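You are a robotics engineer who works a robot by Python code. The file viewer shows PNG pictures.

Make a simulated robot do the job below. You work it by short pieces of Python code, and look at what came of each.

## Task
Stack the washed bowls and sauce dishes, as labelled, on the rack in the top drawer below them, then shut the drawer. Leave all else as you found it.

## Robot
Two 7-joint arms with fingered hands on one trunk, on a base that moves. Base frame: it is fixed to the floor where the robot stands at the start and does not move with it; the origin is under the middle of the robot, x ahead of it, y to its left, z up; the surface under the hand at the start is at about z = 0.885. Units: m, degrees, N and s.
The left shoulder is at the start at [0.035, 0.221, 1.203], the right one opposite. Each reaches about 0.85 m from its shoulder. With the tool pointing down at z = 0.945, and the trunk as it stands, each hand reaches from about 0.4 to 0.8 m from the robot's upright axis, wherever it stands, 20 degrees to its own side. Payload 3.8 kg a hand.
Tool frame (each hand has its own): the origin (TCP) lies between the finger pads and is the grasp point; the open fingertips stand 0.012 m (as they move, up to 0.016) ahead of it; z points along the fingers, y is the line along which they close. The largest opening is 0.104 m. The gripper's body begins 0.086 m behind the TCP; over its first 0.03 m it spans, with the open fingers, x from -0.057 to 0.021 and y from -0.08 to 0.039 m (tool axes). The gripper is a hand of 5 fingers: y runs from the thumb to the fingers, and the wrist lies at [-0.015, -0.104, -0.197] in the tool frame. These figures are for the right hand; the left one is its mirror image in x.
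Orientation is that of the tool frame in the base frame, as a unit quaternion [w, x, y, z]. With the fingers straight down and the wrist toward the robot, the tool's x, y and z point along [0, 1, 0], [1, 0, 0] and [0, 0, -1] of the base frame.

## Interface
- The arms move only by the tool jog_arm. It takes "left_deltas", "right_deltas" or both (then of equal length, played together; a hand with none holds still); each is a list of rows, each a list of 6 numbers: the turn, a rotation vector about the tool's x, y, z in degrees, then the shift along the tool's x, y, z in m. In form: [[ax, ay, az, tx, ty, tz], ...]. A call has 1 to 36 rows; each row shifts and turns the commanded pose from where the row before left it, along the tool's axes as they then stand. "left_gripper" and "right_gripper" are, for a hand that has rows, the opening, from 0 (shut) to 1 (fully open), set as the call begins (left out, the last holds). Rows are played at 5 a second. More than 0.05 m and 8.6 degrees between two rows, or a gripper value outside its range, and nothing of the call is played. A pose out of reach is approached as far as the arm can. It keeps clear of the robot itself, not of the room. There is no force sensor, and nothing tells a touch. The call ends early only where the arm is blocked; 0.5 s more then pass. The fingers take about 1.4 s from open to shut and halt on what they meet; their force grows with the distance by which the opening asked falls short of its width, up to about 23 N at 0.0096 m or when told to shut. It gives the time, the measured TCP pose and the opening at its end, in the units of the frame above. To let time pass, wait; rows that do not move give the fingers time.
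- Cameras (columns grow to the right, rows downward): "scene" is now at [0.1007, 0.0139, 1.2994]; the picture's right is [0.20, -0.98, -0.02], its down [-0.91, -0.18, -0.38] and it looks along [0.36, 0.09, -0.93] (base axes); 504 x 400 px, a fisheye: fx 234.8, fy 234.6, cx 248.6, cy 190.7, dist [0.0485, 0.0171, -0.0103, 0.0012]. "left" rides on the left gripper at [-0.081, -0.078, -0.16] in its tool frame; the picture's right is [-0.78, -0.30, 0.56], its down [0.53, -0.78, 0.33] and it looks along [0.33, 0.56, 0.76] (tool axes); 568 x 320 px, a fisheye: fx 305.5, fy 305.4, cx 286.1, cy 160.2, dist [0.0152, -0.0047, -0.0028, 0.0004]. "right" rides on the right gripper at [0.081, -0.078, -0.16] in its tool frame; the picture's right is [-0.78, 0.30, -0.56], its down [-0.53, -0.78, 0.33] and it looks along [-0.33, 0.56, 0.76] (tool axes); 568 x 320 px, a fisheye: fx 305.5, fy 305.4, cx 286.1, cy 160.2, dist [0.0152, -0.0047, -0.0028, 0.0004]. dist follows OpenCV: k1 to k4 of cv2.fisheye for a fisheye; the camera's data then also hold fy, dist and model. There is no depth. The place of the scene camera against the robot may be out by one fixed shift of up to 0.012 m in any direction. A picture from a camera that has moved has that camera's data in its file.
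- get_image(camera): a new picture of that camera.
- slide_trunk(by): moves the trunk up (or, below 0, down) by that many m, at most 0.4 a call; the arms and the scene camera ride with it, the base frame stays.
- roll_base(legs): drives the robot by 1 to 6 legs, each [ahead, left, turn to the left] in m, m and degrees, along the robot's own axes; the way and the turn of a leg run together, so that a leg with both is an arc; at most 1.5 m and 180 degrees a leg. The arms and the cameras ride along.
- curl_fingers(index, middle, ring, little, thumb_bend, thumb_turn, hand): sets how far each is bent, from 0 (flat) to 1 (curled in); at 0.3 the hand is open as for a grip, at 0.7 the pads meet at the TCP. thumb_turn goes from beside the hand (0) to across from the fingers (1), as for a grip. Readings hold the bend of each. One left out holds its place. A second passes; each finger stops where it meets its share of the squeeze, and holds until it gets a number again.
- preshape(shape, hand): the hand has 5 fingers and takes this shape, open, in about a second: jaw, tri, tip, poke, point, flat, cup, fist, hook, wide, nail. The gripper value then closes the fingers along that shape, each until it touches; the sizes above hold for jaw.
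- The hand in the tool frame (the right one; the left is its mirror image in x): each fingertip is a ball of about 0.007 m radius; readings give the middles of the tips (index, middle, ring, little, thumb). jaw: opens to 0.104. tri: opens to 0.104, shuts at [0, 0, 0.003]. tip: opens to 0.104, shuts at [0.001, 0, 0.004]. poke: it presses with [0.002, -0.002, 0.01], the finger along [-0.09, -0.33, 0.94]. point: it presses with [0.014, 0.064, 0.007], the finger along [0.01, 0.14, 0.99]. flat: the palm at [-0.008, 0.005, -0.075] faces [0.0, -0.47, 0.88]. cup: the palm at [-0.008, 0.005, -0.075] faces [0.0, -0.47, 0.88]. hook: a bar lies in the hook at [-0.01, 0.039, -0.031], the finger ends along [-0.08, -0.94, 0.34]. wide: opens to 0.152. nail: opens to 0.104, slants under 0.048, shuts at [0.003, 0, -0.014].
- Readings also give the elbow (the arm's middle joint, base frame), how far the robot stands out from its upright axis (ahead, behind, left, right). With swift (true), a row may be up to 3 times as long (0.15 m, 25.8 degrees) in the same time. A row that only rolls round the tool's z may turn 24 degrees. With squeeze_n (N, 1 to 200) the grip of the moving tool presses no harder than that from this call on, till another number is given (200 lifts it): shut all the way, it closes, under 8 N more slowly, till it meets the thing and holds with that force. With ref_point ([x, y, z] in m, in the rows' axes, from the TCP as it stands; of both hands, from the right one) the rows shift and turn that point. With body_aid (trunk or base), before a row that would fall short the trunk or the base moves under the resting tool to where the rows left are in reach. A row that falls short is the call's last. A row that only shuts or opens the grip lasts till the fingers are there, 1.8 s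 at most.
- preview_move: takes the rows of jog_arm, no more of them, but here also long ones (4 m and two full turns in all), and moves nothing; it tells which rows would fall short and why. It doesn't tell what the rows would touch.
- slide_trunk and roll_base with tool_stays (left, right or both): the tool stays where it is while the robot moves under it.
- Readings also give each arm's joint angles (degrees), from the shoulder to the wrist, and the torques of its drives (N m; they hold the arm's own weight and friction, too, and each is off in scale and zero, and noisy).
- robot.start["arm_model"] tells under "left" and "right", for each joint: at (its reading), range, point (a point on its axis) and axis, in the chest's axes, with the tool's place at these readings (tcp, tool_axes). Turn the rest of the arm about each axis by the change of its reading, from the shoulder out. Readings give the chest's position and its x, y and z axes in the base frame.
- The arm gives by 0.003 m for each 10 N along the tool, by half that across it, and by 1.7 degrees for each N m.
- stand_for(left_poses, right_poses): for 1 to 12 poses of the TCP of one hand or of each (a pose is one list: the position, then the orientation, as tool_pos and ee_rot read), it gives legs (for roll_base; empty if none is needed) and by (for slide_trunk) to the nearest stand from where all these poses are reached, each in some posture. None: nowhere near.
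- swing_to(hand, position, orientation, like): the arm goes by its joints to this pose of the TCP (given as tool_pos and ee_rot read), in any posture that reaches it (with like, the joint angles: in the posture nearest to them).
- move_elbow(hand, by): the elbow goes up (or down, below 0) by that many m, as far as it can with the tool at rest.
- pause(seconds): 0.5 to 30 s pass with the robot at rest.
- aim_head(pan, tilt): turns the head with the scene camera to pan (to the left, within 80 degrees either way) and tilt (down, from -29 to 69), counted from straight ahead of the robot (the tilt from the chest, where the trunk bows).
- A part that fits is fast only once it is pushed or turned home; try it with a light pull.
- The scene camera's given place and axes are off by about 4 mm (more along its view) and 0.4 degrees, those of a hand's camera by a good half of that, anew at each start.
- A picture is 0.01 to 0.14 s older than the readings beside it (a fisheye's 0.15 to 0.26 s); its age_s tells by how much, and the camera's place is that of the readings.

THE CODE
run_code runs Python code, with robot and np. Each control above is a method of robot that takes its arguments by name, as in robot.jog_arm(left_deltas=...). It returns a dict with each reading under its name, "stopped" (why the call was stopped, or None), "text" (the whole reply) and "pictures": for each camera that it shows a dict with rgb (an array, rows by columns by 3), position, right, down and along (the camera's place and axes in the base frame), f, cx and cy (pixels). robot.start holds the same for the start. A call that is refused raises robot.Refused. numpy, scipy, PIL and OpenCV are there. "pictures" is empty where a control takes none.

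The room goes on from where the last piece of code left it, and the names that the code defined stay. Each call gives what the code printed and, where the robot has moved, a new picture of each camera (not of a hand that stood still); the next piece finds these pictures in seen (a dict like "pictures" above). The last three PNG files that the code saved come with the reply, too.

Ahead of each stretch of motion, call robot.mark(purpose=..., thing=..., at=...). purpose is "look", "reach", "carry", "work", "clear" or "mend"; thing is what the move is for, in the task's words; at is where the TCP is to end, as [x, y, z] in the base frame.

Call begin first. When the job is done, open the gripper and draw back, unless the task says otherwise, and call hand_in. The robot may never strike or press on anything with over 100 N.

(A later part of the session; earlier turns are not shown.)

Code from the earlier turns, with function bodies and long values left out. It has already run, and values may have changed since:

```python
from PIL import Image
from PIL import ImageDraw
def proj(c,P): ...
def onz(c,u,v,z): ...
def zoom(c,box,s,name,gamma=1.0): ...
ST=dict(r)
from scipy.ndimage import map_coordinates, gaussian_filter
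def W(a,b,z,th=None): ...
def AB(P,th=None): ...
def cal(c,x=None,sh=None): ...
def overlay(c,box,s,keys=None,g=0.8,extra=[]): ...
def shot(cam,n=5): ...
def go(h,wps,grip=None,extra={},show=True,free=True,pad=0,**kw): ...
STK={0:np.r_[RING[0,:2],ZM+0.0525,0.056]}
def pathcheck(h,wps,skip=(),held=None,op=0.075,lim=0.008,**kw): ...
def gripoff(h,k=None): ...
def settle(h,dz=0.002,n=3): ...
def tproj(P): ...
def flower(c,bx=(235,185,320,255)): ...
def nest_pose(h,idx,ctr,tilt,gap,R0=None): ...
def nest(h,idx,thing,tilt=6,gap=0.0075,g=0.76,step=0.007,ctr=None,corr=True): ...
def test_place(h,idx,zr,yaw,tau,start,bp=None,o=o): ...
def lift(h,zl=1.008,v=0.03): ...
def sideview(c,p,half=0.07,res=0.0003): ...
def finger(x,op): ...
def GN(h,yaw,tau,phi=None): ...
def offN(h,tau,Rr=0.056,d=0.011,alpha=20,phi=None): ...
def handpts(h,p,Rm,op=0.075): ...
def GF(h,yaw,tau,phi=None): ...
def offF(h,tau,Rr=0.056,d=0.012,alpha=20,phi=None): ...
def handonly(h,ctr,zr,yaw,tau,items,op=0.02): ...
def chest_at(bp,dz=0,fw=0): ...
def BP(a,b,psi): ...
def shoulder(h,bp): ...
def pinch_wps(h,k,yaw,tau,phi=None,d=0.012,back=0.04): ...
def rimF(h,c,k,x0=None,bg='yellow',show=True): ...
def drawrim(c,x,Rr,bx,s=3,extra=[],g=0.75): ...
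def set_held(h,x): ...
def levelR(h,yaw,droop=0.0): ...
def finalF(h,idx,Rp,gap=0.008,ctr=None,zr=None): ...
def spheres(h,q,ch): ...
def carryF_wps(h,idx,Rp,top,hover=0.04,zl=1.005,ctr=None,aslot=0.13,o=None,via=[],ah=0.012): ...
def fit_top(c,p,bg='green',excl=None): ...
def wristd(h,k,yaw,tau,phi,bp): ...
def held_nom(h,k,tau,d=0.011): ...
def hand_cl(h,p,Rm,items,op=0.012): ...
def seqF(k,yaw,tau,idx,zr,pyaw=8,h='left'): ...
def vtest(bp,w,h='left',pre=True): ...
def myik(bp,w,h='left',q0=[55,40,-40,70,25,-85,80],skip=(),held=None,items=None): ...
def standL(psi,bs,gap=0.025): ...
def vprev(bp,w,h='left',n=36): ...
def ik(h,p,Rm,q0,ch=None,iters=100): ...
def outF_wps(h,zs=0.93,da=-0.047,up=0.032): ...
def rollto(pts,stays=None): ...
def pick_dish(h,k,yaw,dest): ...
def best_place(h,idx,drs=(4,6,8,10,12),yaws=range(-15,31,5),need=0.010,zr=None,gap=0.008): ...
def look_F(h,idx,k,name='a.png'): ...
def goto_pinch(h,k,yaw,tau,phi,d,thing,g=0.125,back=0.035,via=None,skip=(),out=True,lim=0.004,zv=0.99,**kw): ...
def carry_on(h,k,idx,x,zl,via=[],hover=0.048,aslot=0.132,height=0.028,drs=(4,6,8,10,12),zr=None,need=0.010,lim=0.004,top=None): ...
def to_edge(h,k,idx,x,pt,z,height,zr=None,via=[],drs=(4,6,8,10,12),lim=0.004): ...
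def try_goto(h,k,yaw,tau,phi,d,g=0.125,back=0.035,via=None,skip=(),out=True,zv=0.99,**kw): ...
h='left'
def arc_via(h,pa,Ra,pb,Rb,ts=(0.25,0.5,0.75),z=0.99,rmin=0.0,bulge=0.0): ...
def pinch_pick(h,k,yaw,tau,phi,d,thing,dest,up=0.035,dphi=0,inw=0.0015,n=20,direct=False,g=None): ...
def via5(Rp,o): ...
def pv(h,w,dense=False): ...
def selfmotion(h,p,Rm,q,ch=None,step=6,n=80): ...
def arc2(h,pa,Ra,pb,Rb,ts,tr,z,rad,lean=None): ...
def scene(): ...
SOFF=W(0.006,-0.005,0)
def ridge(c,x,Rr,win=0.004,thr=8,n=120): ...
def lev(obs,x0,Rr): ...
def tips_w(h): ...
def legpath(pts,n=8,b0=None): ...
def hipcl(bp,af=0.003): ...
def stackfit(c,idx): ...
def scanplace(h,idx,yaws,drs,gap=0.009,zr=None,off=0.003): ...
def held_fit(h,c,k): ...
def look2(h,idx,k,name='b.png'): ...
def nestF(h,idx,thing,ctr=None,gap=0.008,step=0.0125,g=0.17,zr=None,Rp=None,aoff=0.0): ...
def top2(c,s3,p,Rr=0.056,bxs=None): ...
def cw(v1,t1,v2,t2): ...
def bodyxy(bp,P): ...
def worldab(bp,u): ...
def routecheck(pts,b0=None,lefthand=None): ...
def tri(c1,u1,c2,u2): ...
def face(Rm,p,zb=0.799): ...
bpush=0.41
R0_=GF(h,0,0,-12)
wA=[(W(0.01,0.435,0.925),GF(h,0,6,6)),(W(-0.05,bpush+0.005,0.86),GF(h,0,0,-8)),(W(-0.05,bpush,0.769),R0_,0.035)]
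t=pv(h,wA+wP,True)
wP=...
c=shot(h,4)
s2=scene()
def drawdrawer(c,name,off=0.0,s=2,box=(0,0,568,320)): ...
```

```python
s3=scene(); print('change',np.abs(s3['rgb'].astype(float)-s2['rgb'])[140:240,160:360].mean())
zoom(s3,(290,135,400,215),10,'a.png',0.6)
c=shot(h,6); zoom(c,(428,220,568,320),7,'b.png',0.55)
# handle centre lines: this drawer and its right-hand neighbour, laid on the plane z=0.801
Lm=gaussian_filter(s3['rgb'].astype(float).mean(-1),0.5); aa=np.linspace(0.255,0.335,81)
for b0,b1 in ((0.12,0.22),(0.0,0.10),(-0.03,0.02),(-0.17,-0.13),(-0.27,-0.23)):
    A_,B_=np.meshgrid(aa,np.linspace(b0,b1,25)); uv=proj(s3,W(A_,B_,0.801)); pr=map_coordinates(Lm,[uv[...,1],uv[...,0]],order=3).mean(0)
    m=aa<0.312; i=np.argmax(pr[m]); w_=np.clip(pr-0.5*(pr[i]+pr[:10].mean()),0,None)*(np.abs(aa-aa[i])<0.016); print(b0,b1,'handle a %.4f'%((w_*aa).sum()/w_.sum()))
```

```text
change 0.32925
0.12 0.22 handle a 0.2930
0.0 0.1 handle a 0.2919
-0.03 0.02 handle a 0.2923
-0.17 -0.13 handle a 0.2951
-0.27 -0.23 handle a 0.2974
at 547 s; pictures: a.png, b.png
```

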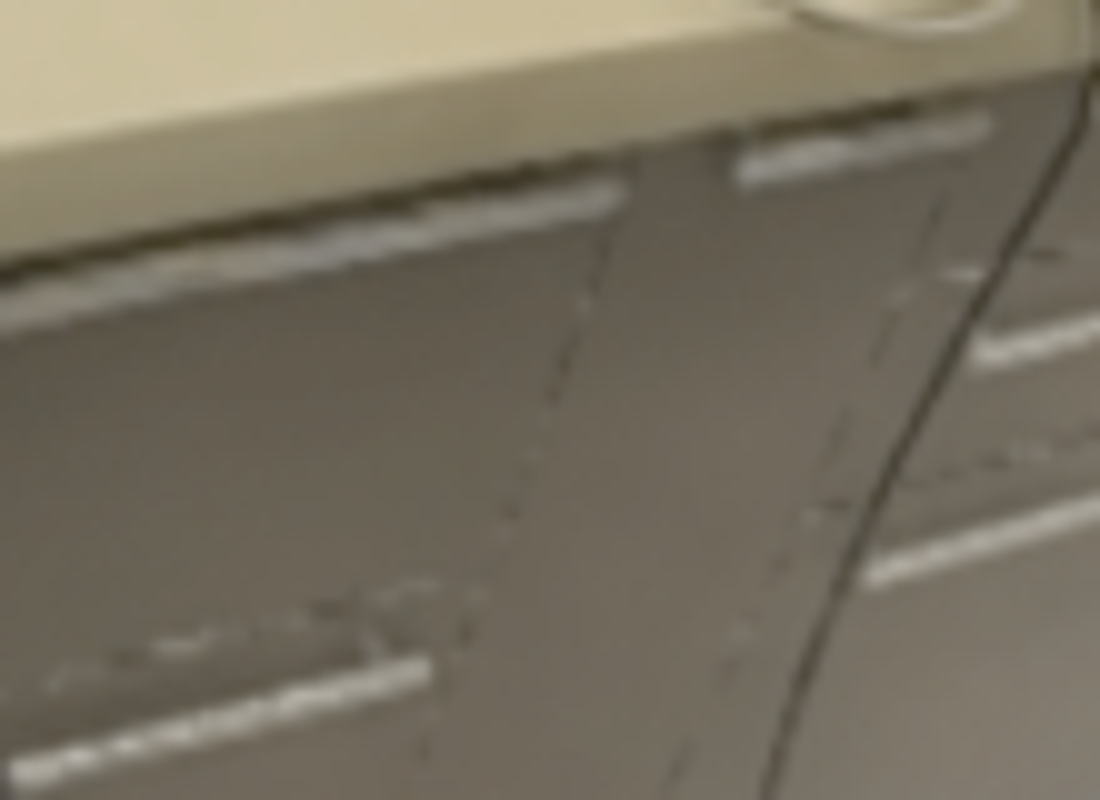

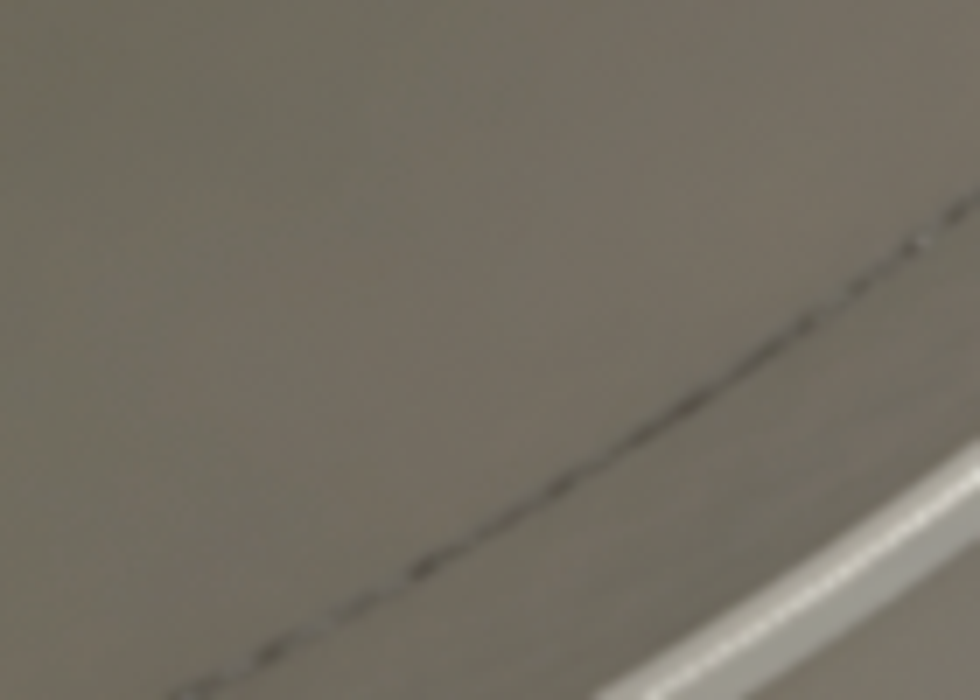

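```python
def handle_a(s3):
    Lm=gaussian_filter(s3['rgb'].astype(float).mean(-1),0.5); aa=np.linspace(0.255,0.335,81); out=[]
    for b0,b1 in ((0.12,0.22),(0.0,0.10),(-0.03,0.02),(-0.17,-0.13)):
        A_,B_=np.meshgrid(aa,np.linspace(b0,b1,25)); uv=proj(s3,W(A_,B_,0.801)); pr=map_coordinates(Lm,[uv[...,1],uv[...,0]],order=3).mean(0)
        m=aa<0.312; i=np.argmax(pr[m]); w_=np.clip(pr-0.5*(pr[i]+pr[:10].mean()),0,None)*(np.abs(aa-aa[i])<0.016); out.append(round(float((w_*aa).sum()/w_.sum()),4))
    return out
t0=np.array(ST[h+'_joint torques'])
go(h,[(W(0.2785,bpush,0.769),GF(h,0,0,-45),0.004)],free=False,vstart=0.004,vend=0.004)
print('dtorque',(np.array(ST[h+'_joint torques'])-t0).round(1),ST[h+'_fingertips'])
s4=shot('scene',3); s4=cal(s4); s4['position']=s4['position']+SOFF; print(handle_a(s3),handle_a(s4))
```

```text
left rows 4 at [0.275  0.4072 0.7701] err [-0.0035 -0.0028  0.0011] rot 0.4 open 0.0 q [68.1, 16.9, -118.5, 61.0, -6.7, -80.7, 132.1] t 550.2
dtorque [ 1.5  1.8  0.8 -2.1 -0.2  0.1 -0. ] [[-0.0073, 0.0053, 0.005], [0.0115, 0.0014, 0.0028], [0.0271, 0.0042, -0.0001], [0.0424, 0.006, -0.0121], [0.0015, 0.0017, 0.0015]]
[0.293, 0.2919, 0.2923, 0.2951] [0.2931, 0.2917, 0.2923, 0.295]
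at 551 s; pictures: scene, left
```

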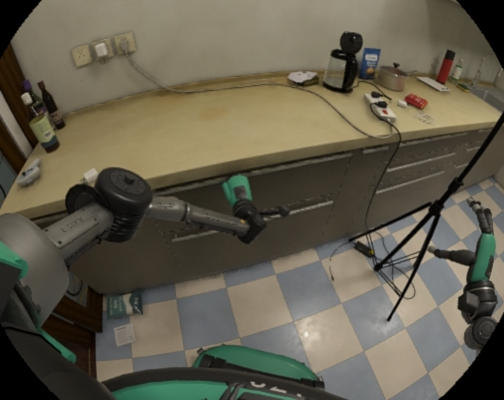

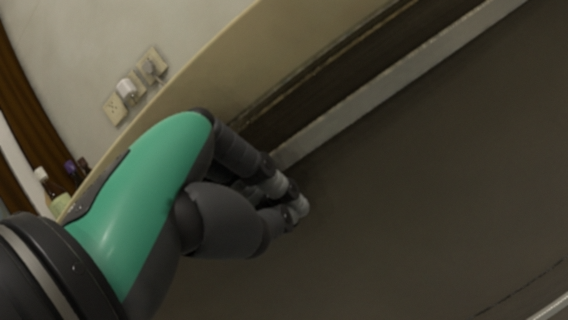

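```python
w=[(W(0.20,bpush+0.005,0.772),GF(h,0,0,-43)),(W(0.07,0.44,0.83),GF(h,-5,0,-28))]
robot.mark(purpose='clear',thing='top drawer',at=[float(v) for v in w[-1][0]])
t=pv(h,w,True); print(t)
if t.startswith('every'): go(h,w,grip=0.7,vstart=0.025,vend=0.012,v=0.035)
s4=scene(); print(handle_a(s4),ST[h+'_opening'],ST['right_opening'])
zoom(s4,(0,0,504,400),2,'a.png',0.8)
st=robot.start['pictures']['scene']; Image.fromarray(st['rgb']).resize((1008,800),Image.BICUBIC).save('b.png')
```

```text
every row is in reach
left rows 8 at [0.0699 0.4393 0.83  ] err [-0.0001 -0.0007  0.    ] rot 0.3 open 0.1052 q [74.0, 32.0, -115.7, 116.0, 1.5, -105.6, 124.6] t 553.6
[0.2934, 0.2915, 0.2922, 0.2946] 0.1052 0.1158
at 554 s; pictures: scene, left, a.png, b.png
```

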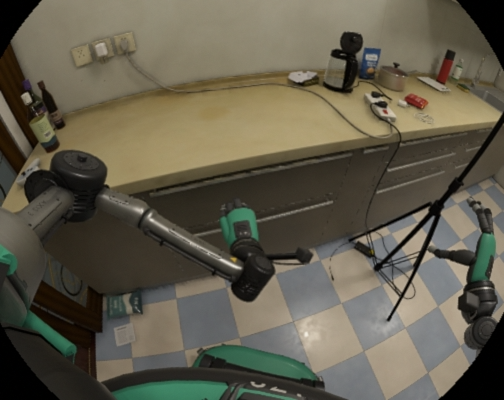

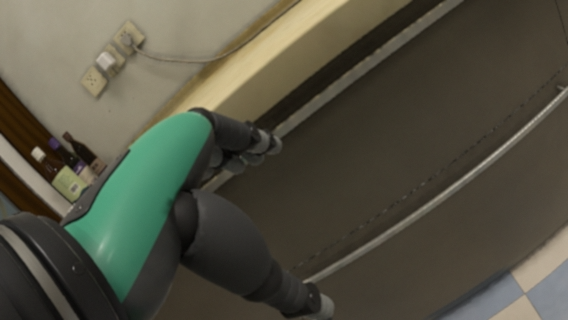

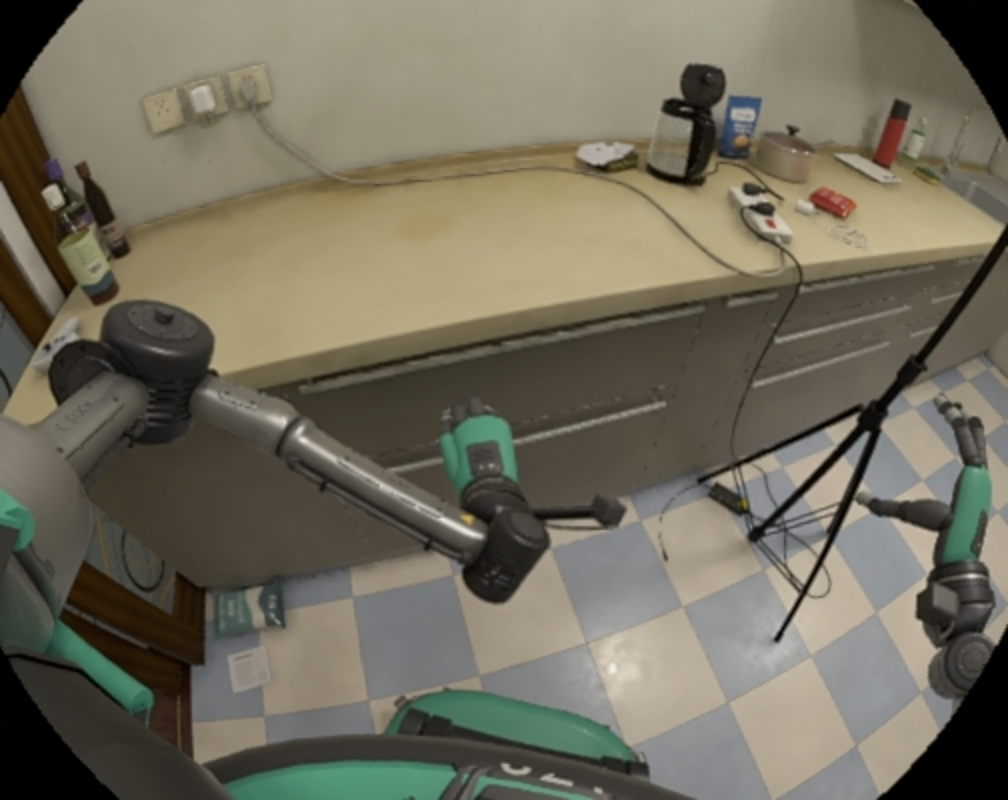

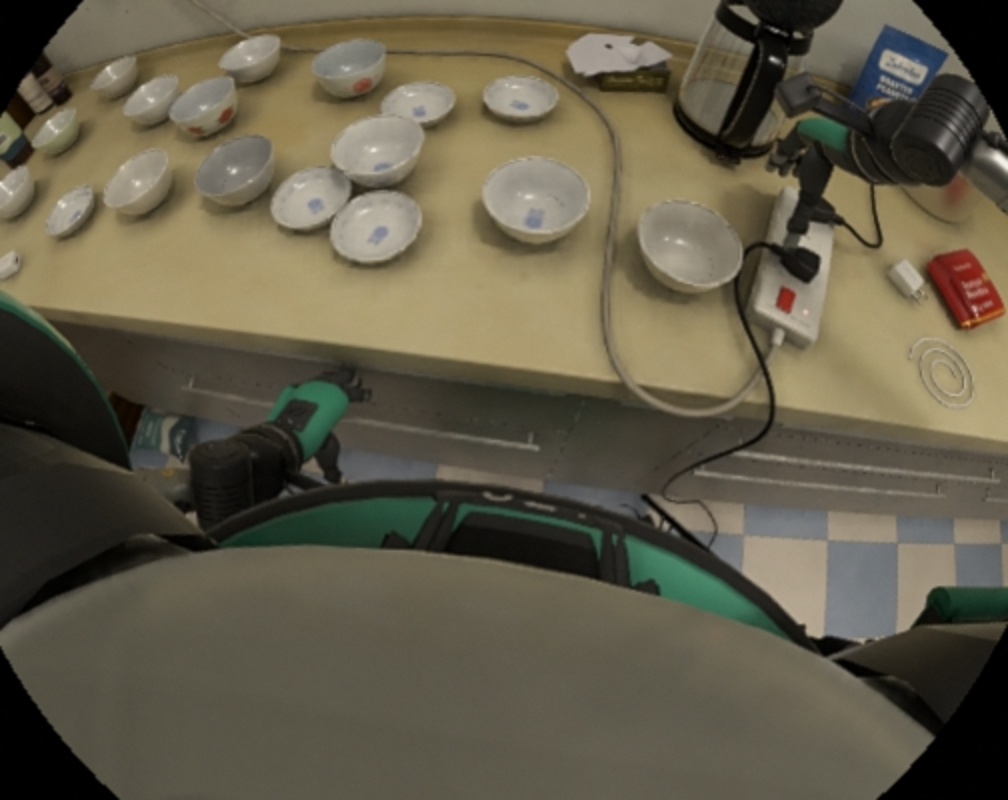

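```python
st=dict(robot.start['pictures']['scene']); st['kind']='scene'; st['hd']=0.0; stc=cal(st)
for nm,a_,b_,z_ in (('strip switch',(786,300),(770,223),0.92),('noodles',(966,288),(833,203),0.905),('white plug',(907,280),(806,207),0.90),('coil',(942,372),(850,236),0.887),('tissue',(615,55),(606,152),0.93),('bottle foot',(14,157),(103,292),0.9)):
    p0_=AB(onz(stc,a_[0]/2,a_[1]/2,z_)); p1_=AB(onz(s4,b_[0]/2,b_[1]/2,z_)); print(nm,p0_.round(3)[:2],p1_.round(3)[:2],'diff %.3f'%np.linalg.norm(p0_-p1_))
print('charger',AB(onz(stc,9/2,266/2,0.9)).round(3),AB(onz(s4,181/2,351/2,0.9)).round(3))
print('stand foot',AB(onz(s4,778/2,640/2,0.005)).round(3))
```

```text
strip switch [ 0.383 -0.249] [ 0.381 -0.242] diff 0.007
noodles [ 0.492 -0.587] [ 0.483 -0.577] diff 0.013
white plug [ 0.476 -0.466] [ 0.476 -0.463] diff 0.003
coil [ 0.358 -0.507] [ 0.357 -0.509] diff 0.002
tissue [ 0.776 -0.056] [ 0.771 -0.048] diff 0.009
bottle foot [0.606 1.152] [0.609 1.129] diff 0.023
charger [0.329 0.85  0.9  ] [0.33  0.859 0.9  ]
stand foot [-0.258 -0.3    0.005]
at 554 s; pictures: none, as the robot has not moved
```

Request:
hand_in()

```text
Handed in.
```

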